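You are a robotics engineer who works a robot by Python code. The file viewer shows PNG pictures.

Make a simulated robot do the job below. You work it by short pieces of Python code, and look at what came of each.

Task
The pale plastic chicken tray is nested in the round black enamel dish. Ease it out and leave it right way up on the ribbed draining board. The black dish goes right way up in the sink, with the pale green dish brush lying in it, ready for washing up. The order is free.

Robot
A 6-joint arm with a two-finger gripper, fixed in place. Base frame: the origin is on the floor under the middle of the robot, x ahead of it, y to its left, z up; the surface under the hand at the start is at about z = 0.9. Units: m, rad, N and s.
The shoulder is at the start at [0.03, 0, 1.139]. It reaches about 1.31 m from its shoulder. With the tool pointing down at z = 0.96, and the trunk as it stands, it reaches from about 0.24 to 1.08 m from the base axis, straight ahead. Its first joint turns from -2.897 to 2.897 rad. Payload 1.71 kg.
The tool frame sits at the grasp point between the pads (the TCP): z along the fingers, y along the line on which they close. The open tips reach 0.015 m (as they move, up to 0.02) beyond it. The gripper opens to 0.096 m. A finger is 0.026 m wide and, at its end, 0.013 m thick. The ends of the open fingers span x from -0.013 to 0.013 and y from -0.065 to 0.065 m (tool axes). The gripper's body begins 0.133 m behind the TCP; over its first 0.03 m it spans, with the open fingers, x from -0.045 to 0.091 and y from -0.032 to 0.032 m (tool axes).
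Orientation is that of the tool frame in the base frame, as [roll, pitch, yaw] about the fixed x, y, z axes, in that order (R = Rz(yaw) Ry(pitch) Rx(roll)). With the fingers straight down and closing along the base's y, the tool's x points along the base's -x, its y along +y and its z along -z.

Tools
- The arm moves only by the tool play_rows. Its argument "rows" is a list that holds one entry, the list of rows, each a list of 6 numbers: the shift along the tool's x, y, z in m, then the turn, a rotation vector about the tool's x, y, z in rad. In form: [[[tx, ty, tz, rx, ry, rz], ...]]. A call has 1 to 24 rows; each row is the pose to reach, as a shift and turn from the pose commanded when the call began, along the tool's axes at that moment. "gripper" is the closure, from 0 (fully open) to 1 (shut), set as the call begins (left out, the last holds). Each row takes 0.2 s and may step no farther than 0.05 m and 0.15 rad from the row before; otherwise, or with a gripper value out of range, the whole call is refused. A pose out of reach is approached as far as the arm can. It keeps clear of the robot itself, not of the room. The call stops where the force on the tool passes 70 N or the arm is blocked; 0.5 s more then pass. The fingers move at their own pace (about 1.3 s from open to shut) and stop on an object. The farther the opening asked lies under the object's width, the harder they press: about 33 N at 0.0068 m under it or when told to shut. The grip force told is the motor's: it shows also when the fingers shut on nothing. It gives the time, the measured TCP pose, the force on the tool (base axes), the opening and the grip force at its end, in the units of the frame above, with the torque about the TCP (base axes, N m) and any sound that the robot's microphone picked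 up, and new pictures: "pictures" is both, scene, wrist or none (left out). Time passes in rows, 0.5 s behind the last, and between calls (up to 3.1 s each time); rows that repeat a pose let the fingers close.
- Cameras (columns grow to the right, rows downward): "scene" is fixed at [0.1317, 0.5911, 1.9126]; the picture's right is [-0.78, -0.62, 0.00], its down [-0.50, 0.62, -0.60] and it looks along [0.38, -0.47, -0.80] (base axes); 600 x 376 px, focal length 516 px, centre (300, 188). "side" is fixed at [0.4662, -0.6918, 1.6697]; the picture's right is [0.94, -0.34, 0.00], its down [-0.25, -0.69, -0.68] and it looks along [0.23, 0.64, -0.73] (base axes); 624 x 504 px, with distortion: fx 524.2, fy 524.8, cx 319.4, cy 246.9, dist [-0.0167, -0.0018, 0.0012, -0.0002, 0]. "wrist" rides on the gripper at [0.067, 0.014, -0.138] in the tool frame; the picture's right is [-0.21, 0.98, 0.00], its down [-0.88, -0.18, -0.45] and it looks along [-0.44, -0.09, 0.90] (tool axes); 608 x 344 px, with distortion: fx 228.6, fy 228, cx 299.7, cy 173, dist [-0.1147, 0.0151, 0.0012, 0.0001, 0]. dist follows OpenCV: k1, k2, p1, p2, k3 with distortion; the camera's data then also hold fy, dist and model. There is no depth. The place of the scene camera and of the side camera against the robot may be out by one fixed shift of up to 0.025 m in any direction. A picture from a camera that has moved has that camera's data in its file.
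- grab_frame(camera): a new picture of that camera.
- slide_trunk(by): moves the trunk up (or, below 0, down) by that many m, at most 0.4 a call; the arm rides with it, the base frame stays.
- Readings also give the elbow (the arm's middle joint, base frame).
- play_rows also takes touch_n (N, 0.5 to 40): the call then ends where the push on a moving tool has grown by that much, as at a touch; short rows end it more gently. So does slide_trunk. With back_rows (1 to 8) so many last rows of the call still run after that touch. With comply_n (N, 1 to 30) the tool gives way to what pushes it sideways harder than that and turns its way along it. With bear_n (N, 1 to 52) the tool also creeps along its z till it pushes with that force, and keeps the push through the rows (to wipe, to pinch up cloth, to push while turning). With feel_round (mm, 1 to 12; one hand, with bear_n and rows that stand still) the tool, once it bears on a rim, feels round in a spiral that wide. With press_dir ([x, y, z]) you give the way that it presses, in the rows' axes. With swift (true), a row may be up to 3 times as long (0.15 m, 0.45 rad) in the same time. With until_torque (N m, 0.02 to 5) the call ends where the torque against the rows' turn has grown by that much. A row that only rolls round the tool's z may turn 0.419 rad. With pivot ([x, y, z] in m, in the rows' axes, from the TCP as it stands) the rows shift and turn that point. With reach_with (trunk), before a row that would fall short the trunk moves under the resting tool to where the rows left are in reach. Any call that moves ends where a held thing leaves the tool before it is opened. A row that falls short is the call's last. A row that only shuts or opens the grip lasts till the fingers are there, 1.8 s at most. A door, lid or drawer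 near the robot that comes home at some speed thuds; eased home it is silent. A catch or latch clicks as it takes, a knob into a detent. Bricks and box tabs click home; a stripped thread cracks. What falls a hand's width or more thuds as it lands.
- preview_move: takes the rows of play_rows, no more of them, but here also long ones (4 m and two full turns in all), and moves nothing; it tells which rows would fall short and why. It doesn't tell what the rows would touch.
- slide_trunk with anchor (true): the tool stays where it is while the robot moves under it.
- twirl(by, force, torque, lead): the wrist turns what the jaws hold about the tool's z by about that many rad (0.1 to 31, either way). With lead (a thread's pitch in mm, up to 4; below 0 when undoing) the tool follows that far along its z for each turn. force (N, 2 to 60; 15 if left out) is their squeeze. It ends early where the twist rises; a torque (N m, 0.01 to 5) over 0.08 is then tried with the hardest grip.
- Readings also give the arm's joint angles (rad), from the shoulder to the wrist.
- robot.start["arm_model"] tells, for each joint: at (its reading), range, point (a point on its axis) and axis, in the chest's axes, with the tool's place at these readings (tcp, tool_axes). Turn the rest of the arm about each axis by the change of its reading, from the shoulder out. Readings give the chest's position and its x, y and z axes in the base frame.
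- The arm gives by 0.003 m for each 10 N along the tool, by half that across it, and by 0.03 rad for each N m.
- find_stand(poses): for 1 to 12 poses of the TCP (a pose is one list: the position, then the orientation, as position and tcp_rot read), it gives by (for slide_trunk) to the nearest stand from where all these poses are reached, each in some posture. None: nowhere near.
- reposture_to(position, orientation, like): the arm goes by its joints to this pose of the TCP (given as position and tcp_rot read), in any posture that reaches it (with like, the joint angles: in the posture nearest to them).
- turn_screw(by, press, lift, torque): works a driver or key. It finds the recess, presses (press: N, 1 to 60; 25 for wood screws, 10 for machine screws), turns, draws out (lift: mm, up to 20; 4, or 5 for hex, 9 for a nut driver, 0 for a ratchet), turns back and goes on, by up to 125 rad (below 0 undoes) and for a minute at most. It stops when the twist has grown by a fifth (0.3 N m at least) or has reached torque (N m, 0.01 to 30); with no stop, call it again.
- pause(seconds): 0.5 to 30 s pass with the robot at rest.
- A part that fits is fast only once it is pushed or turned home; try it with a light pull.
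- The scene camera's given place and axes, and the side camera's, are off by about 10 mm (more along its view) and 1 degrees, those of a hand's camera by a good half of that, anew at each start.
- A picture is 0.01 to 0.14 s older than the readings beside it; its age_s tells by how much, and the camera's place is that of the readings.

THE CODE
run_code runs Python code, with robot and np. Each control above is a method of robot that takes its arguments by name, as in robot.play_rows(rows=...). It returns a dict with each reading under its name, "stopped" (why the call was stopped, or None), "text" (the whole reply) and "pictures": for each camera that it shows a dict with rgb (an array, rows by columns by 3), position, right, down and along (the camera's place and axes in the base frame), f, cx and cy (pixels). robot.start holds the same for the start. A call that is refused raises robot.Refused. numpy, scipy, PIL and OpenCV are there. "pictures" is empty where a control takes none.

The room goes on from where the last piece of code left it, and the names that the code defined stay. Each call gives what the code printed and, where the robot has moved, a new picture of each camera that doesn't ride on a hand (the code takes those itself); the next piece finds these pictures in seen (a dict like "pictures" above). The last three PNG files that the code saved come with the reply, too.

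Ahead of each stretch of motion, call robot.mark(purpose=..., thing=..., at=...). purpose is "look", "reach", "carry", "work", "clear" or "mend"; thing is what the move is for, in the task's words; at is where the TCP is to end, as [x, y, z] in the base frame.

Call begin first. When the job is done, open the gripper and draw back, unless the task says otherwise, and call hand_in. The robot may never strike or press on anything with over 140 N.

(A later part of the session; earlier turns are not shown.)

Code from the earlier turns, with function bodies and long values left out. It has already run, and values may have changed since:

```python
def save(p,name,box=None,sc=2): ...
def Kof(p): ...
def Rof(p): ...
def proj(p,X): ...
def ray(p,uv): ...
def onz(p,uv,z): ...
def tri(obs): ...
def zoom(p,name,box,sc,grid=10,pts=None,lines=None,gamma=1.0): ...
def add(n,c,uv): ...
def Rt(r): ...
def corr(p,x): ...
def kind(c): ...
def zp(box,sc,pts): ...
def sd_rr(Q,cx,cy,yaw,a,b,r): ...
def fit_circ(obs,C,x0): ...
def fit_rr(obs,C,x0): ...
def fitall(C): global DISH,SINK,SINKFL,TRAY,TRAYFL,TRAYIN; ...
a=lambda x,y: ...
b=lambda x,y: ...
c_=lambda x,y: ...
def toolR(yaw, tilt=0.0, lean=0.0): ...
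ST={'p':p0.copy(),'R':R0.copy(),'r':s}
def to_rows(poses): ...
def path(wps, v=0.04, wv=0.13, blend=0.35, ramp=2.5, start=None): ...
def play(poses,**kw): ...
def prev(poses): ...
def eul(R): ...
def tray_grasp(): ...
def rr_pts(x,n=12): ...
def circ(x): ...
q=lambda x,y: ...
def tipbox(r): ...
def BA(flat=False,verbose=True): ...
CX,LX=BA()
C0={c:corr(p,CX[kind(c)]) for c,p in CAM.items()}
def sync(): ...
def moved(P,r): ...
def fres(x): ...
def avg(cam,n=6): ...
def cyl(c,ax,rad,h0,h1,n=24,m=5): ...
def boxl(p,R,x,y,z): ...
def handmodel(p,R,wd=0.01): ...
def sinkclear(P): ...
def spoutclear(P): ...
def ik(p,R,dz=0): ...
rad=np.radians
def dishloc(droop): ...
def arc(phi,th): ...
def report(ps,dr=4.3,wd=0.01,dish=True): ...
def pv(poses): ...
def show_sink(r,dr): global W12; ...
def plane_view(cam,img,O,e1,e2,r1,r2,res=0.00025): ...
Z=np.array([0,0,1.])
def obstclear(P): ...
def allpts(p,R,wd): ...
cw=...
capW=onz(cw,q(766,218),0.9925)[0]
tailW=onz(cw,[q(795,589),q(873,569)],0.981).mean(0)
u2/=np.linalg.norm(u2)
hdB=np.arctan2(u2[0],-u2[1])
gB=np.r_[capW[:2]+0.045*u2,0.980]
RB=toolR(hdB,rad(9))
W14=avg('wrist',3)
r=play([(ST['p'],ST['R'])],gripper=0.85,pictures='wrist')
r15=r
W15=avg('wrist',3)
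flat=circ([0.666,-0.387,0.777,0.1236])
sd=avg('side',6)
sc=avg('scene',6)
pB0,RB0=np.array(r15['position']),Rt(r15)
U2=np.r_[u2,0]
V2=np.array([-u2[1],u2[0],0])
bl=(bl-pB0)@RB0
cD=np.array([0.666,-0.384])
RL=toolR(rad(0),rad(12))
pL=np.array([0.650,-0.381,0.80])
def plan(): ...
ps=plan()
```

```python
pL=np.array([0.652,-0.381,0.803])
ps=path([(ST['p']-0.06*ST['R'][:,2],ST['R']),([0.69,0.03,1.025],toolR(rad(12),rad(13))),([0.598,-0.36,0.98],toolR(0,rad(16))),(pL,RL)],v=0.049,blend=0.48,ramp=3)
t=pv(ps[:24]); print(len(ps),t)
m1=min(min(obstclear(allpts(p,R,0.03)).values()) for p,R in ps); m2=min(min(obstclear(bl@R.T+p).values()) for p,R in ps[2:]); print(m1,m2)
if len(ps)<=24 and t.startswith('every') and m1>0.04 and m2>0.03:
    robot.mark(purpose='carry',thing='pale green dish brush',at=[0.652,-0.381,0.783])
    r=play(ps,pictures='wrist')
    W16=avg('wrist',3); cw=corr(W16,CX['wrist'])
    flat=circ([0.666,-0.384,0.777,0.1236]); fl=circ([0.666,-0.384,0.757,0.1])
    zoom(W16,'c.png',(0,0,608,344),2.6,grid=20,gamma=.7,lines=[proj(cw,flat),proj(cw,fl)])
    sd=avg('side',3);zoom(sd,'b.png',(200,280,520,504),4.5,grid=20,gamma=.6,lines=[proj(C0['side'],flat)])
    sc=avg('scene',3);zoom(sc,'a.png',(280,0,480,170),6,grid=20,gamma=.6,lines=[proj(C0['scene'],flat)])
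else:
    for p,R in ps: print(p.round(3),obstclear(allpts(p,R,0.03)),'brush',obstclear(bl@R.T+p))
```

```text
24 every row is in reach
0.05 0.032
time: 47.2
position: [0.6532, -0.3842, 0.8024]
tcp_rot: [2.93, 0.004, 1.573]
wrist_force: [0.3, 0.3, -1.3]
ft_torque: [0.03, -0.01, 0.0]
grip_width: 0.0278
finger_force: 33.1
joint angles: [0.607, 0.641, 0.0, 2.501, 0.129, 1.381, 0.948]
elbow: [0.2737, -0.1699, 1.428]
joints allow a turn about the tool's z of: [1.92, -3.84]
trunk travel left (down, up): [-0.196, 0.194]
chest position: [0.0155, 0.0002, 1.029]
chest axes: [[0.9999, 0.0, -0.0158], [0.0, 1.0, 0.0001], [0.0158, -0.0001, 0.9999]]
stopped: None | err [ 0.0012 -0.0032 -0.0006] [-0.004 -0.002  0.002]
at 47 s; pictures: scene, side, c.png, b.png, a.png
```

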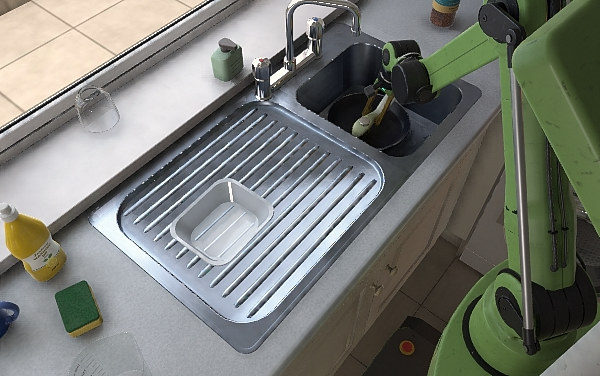

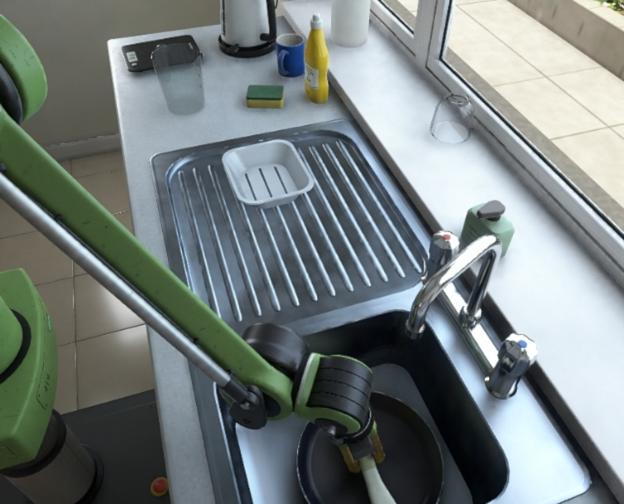

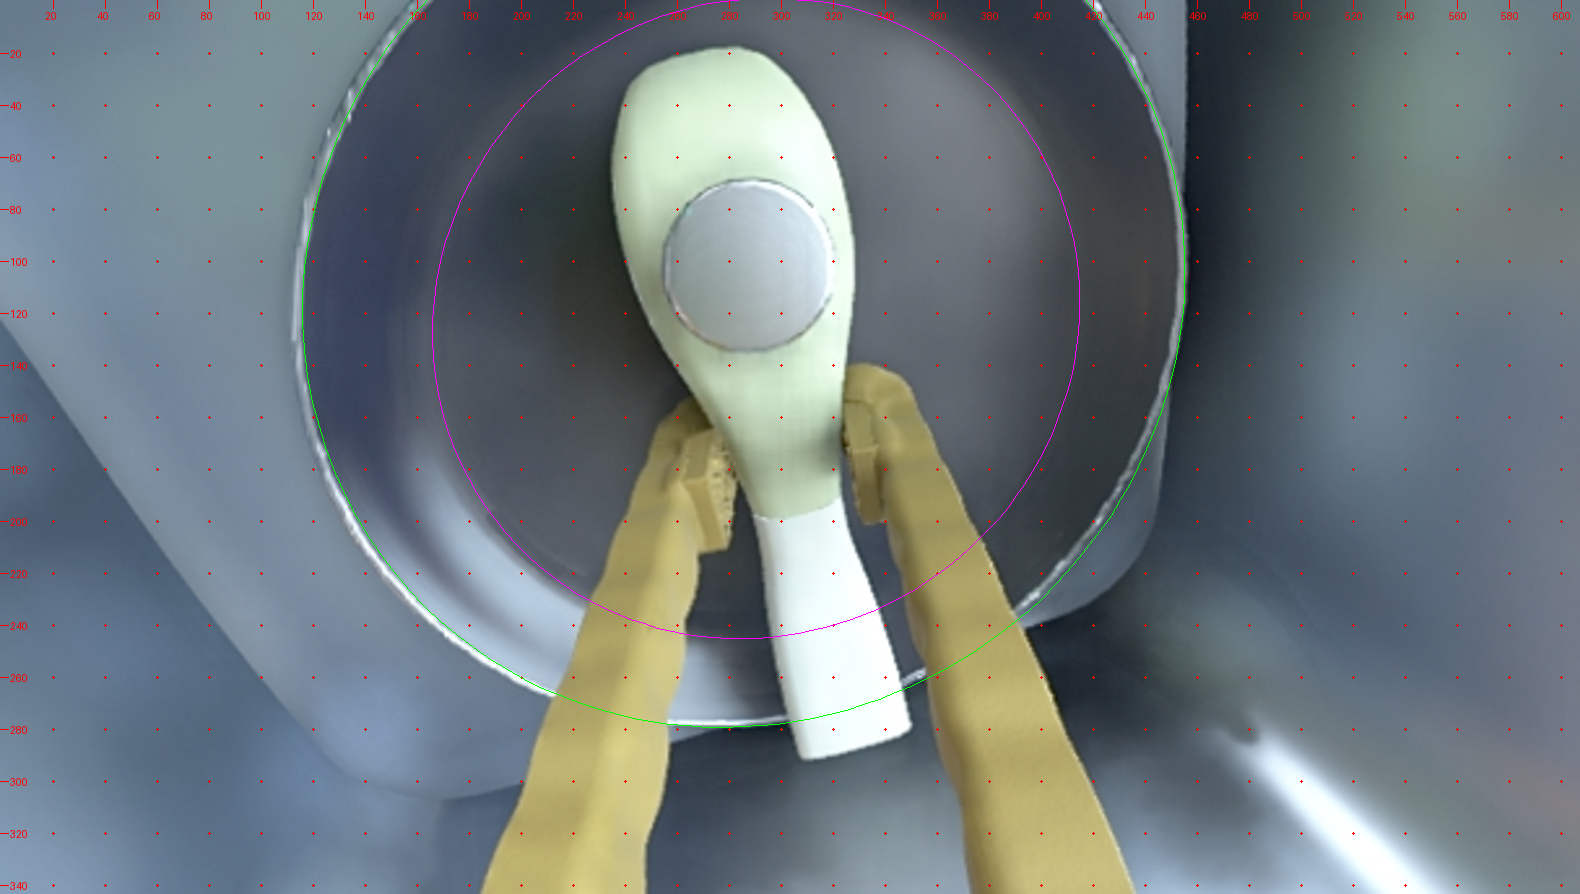

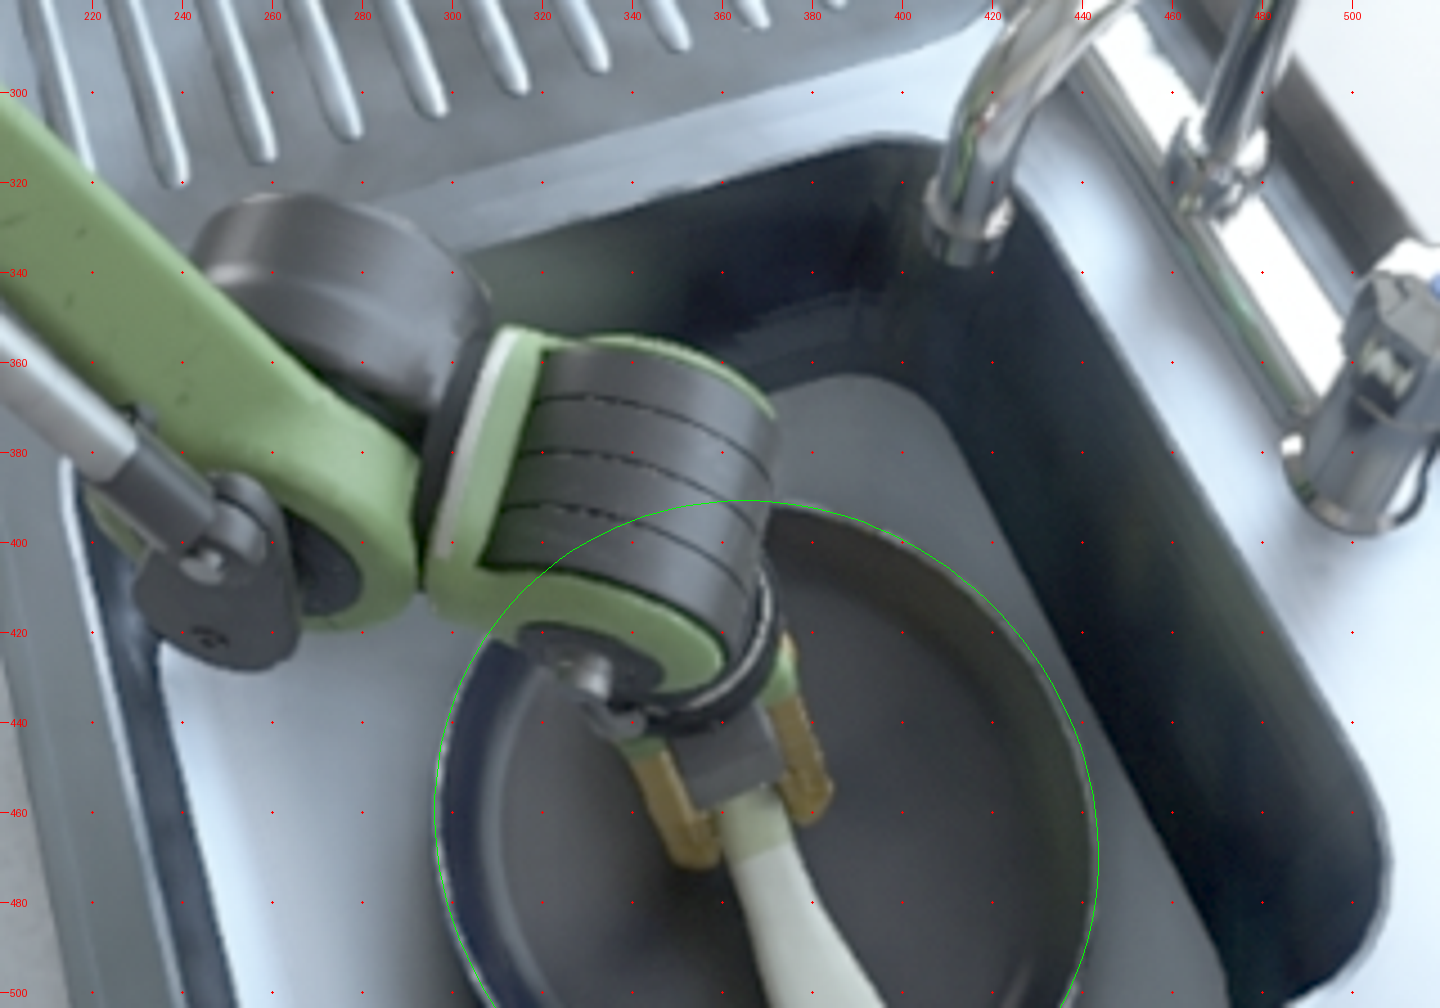

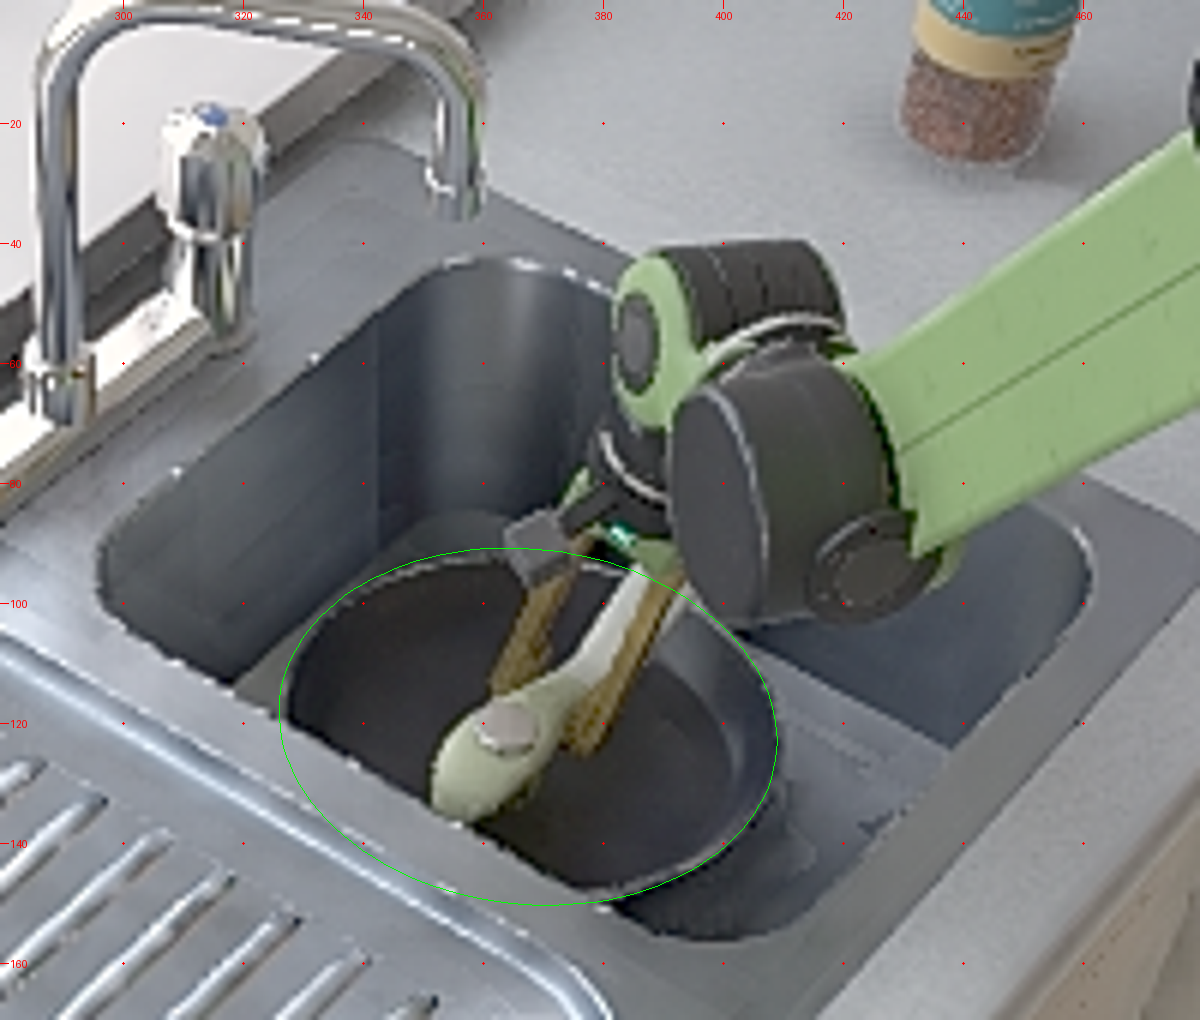

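```python
sync()
RL=toolR(0,rad(9.5))
ps=path([([0.658,-0.379,0.788],RL),([0.658,-0.379,0.772],RL)],v=0.0035,ramp=1)
print(len(ps),min(obstclear(allpts(p,R,.03))['spout'] for p,R in ps))
robot.mark(purpose='carry',thing='pale green dish brush',at=[0.658,-0.379,0.783])
r=play(ps,touch_n=3,pictures='wrist')
W17=avg('wrist',3); cw=corr(W17,CX['wrist'])
zoom(W17,'c.png',(0,0,608,344),2.6,grid=20,gamma=.7,lines=[proj(cw,flat),proj(cw,fl)])
```

```text
11 0.039
time: 49.6
position: [0.6585, -0.3799, 0.7856]
tcp_rot: [2.977, -0.004, 1.576]
wrist_force: [-0.1, -0.4, 1.6]
ft_torque: [0.09, -0.01, -0.03]
grip_width: 0.0278
finger_force: 32.6
joint angles: [0.588, 0.682, 0.0, 2.513, 0.105, 1.424, 0.97]
elbow: [0.2903, -0.1732, 1.4168]
joints allow a turn about the tool's z of: [1.92, -3.84]
trunk travel left (down, up): [-0.196, 0.194]
chest position: [0.0154, 0.0003, 1.029]
chest axes: [[0.9999, 0.0, -0.0157], [0.0, 1.0, -0.0001], [0.0157, 0.0001, 0.9999]]
stopped in row 9: the force on the tool changed by as much as was asked; the commanded pose now lies on the row's line, as far along as the tool got
stopped: stopped in row 9: the force on the tool changed by as much as was asked; the commanded pose now lies on the row's line, as far along as the tool got | err [ 0.0005 -0.0009  0.0136] [0.004 0.001 0.005]
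at 50 s; pictures: scene, side, c.png
```

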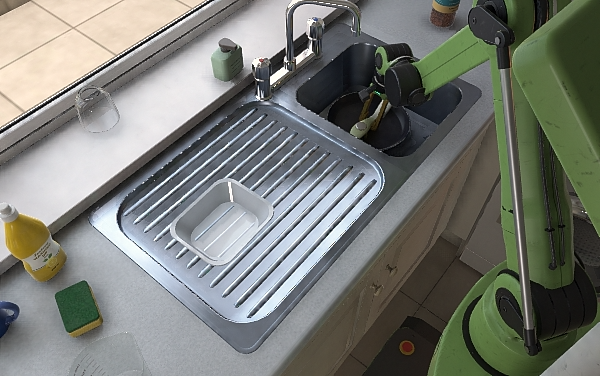

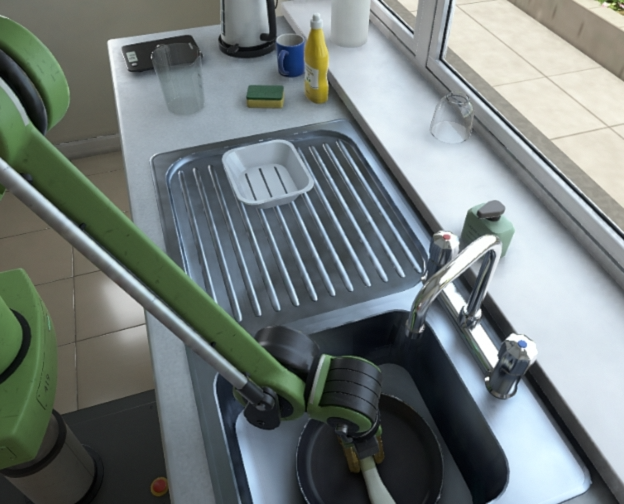

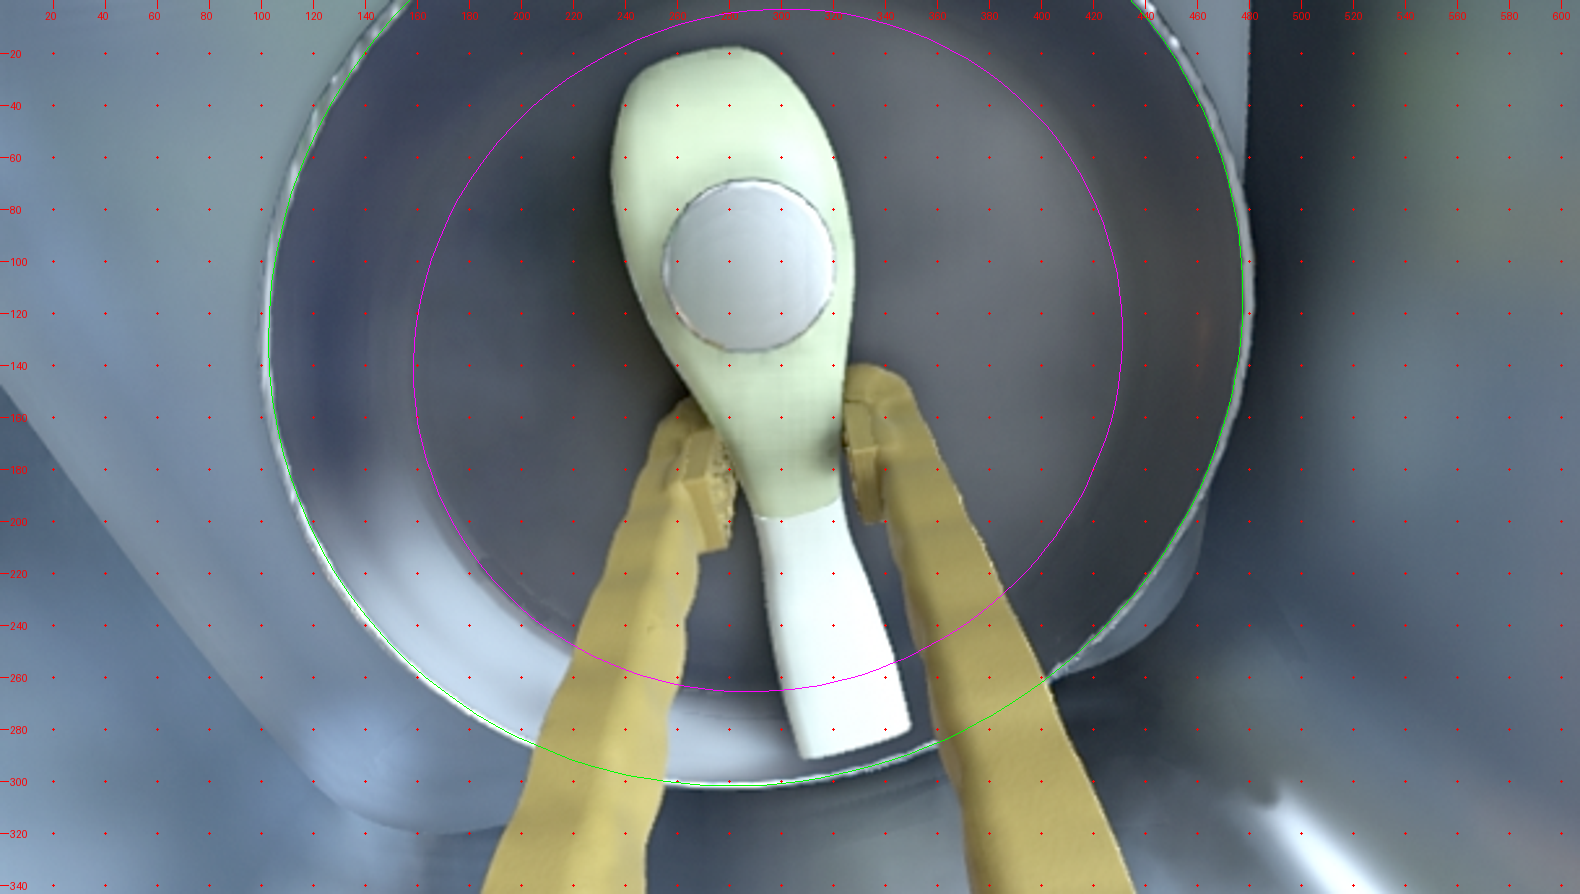

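```python
pE=np.array([0.59,-0.25,1.04])
ps=path([(ST['p']-0.055*toolR(0,rad(12))[:,2],toolR(0,rad(11))),(pE,toolR(0,rad(12)))],v=0.04,blend=0.45,ramp=3)
t=pv(ps); m1=min(min(obstclear(allpts(p,R,0.1)).values()) for p,R in ps); print(t,m1)
if t.startswith('every') and m1>0.03:
    robot.mark(purpose='clear',thing='pale green dish brush',at=list(map(float,pE)))
    r=play([(ST['p'],ST['R'])],gripper=0.48)
    if r['grip_width']>0.045:
        r=play(ps,gripper=0.0,pictures='wrist')
        save(avg('wrist',3),'c.png',sc=2.5); sdE=avg('side',3); scE=avg('scene',3); save(sdE,'b.png',sc=2.2); save(scE,'a.png',sc=2.5)
```

```text
every row is in reach 0.038
time: 50.4
position: [0.6589, -0.3796, 0.7854]
tcp_rot: [2.975, 0.001, 1.575]
wrist_force: [0.3, -0.2, -0.1]
mean force: [-0.08, -0.01, 0.27]
ft_torque: [0.04, 0.01, -0.02]
grip_width: 0.0496
finger_force: 0.1
joint angles: [0.586, 0.682, 0.0, 2.515, 0.099, 1.419, 0.972]
elbow: [0.2932, -0.1753, 1.4149]
joints allow a turn about the tool's z of: [1.92, -3.84]
trunk travel left (down, up): [-0.196, 0.194]
chest position: [0.0155, 0.0003, 1.029]
chest axes: [[0.9999, 0.0, -0.0158], [0.0, 1.0, 0.0], [0.0158, 0.0, 0.9999]]
stopped: None | err [ 0.0004  0.0003 -0.0002] [-0.005 -0.002 -0.001]
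time: 53.1
position: [0.5932, -0.2468, 1.04]
tcp_rot: [2.939, 0.007, 1.566]
wrist_force: [0.4, -0.2, -0.4]
ft_torque: [0.06, 0.05, -0.01]
grip_width: 0.0954
finger_force: 0.0
joint angles: [0.464, 0.099, 0.0, 2.096, 0.094, 1.37, 1.1]
elbow: [0.0724, -0.0247, 1.5261]
joints allow a turn about the tool's z of: [1.745, -4.014]
trunk travel left (down, up): [-0.196, 0.194]
chest position: [0.0154, 0.0002, 1.029]
chest axes: [[0.9999, 0.0, -0.0157], [0.0, 1.0, 0.0001], [0.0157, -0.0001, 0.9999]]
stopped: None | err [0.0032 0.0032 0.    ] [-0.007  0.007 -0.005]
at 53 s; pictures: scene, side, c.png, b.png, a.png
```

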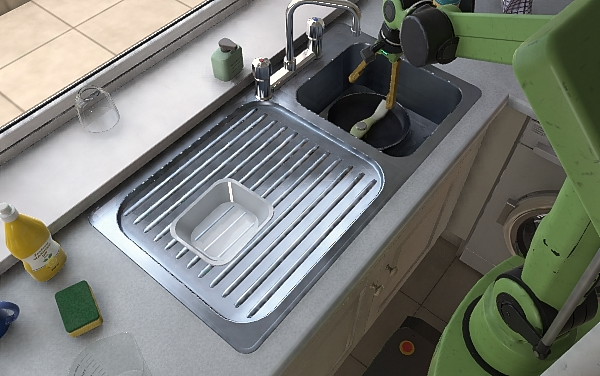

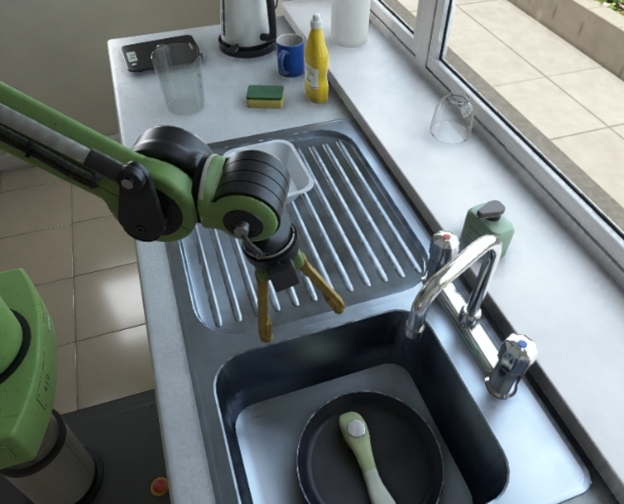

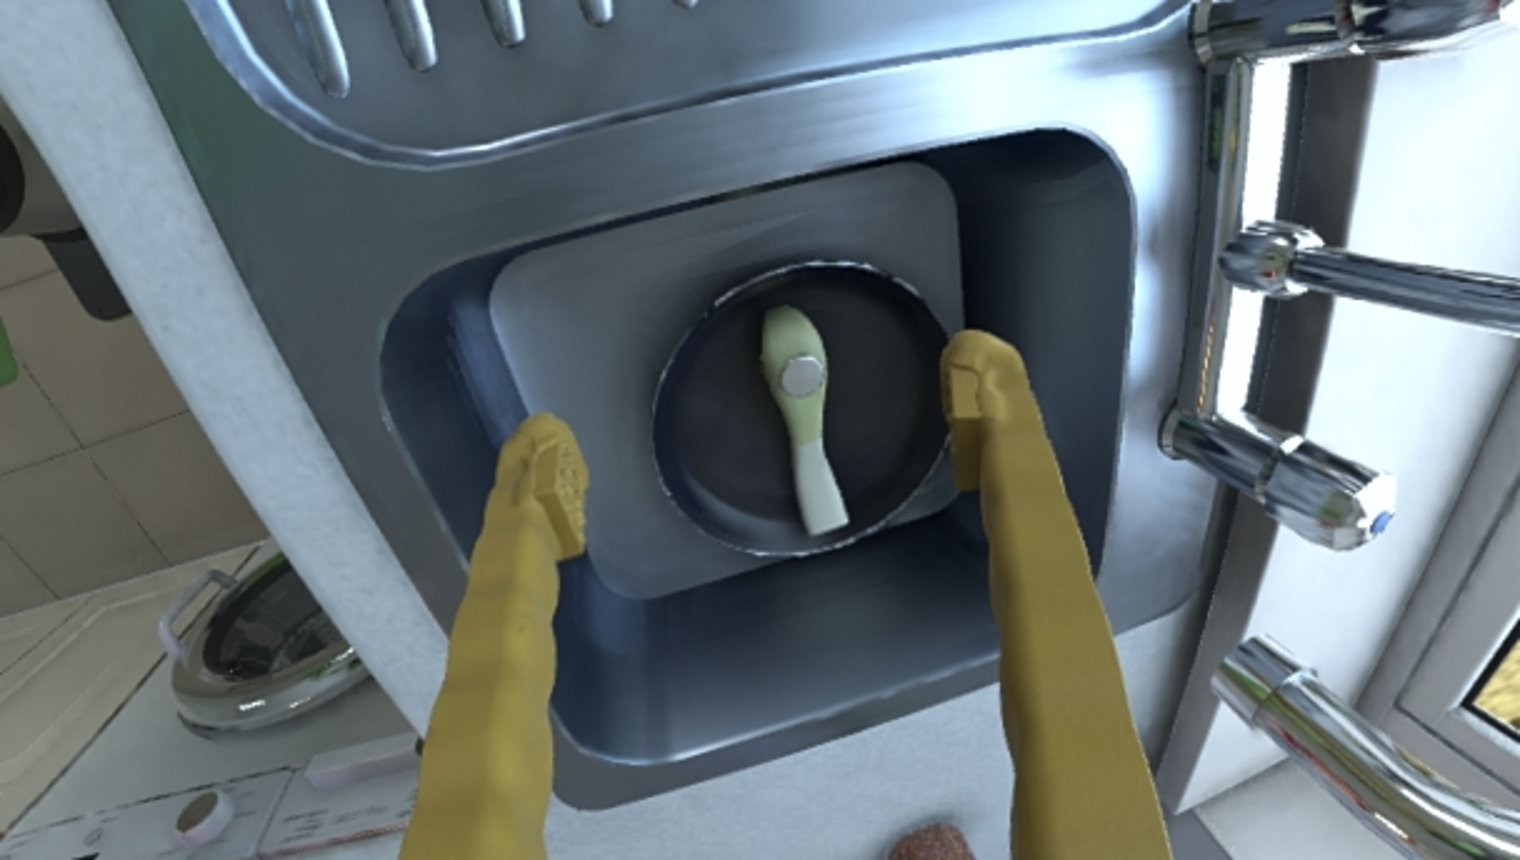

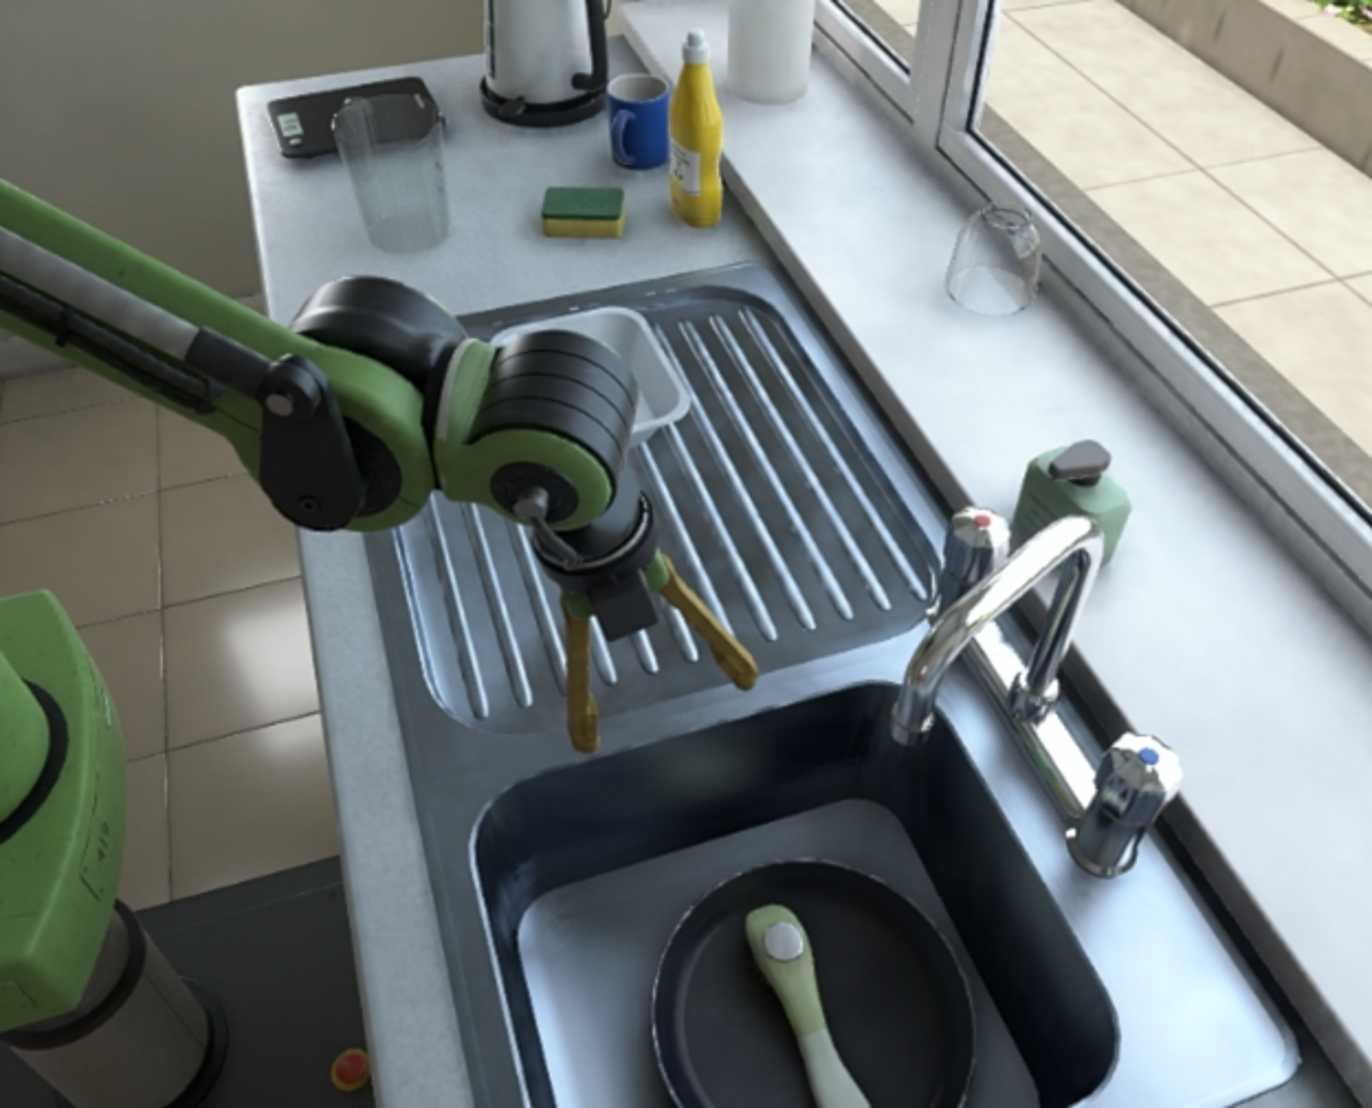

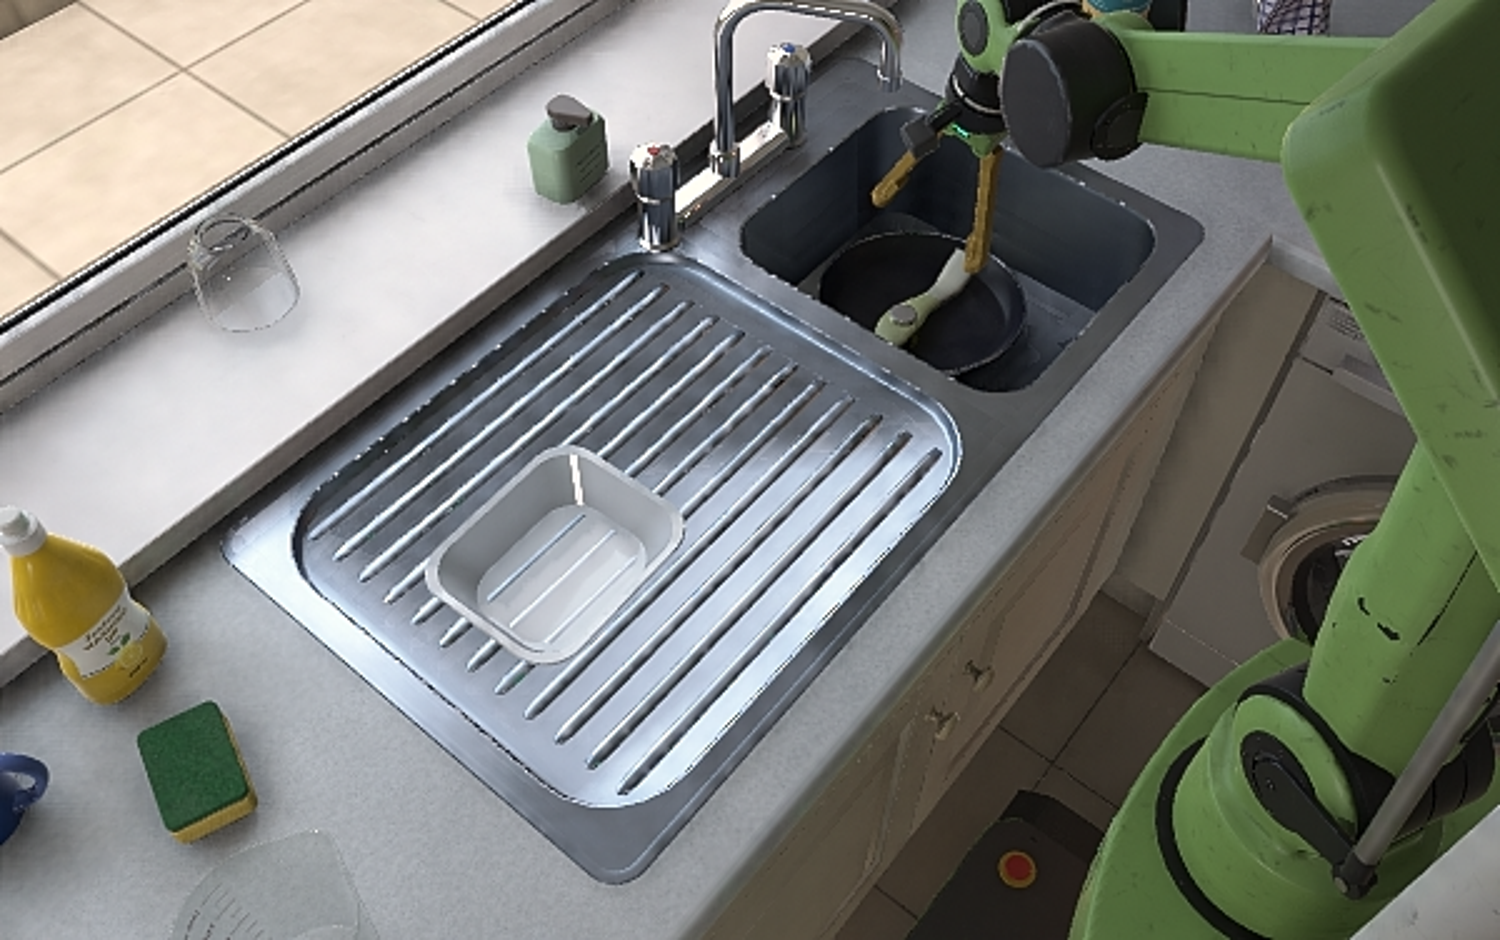

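Request:
hand_in()

```text
Handed in.
```

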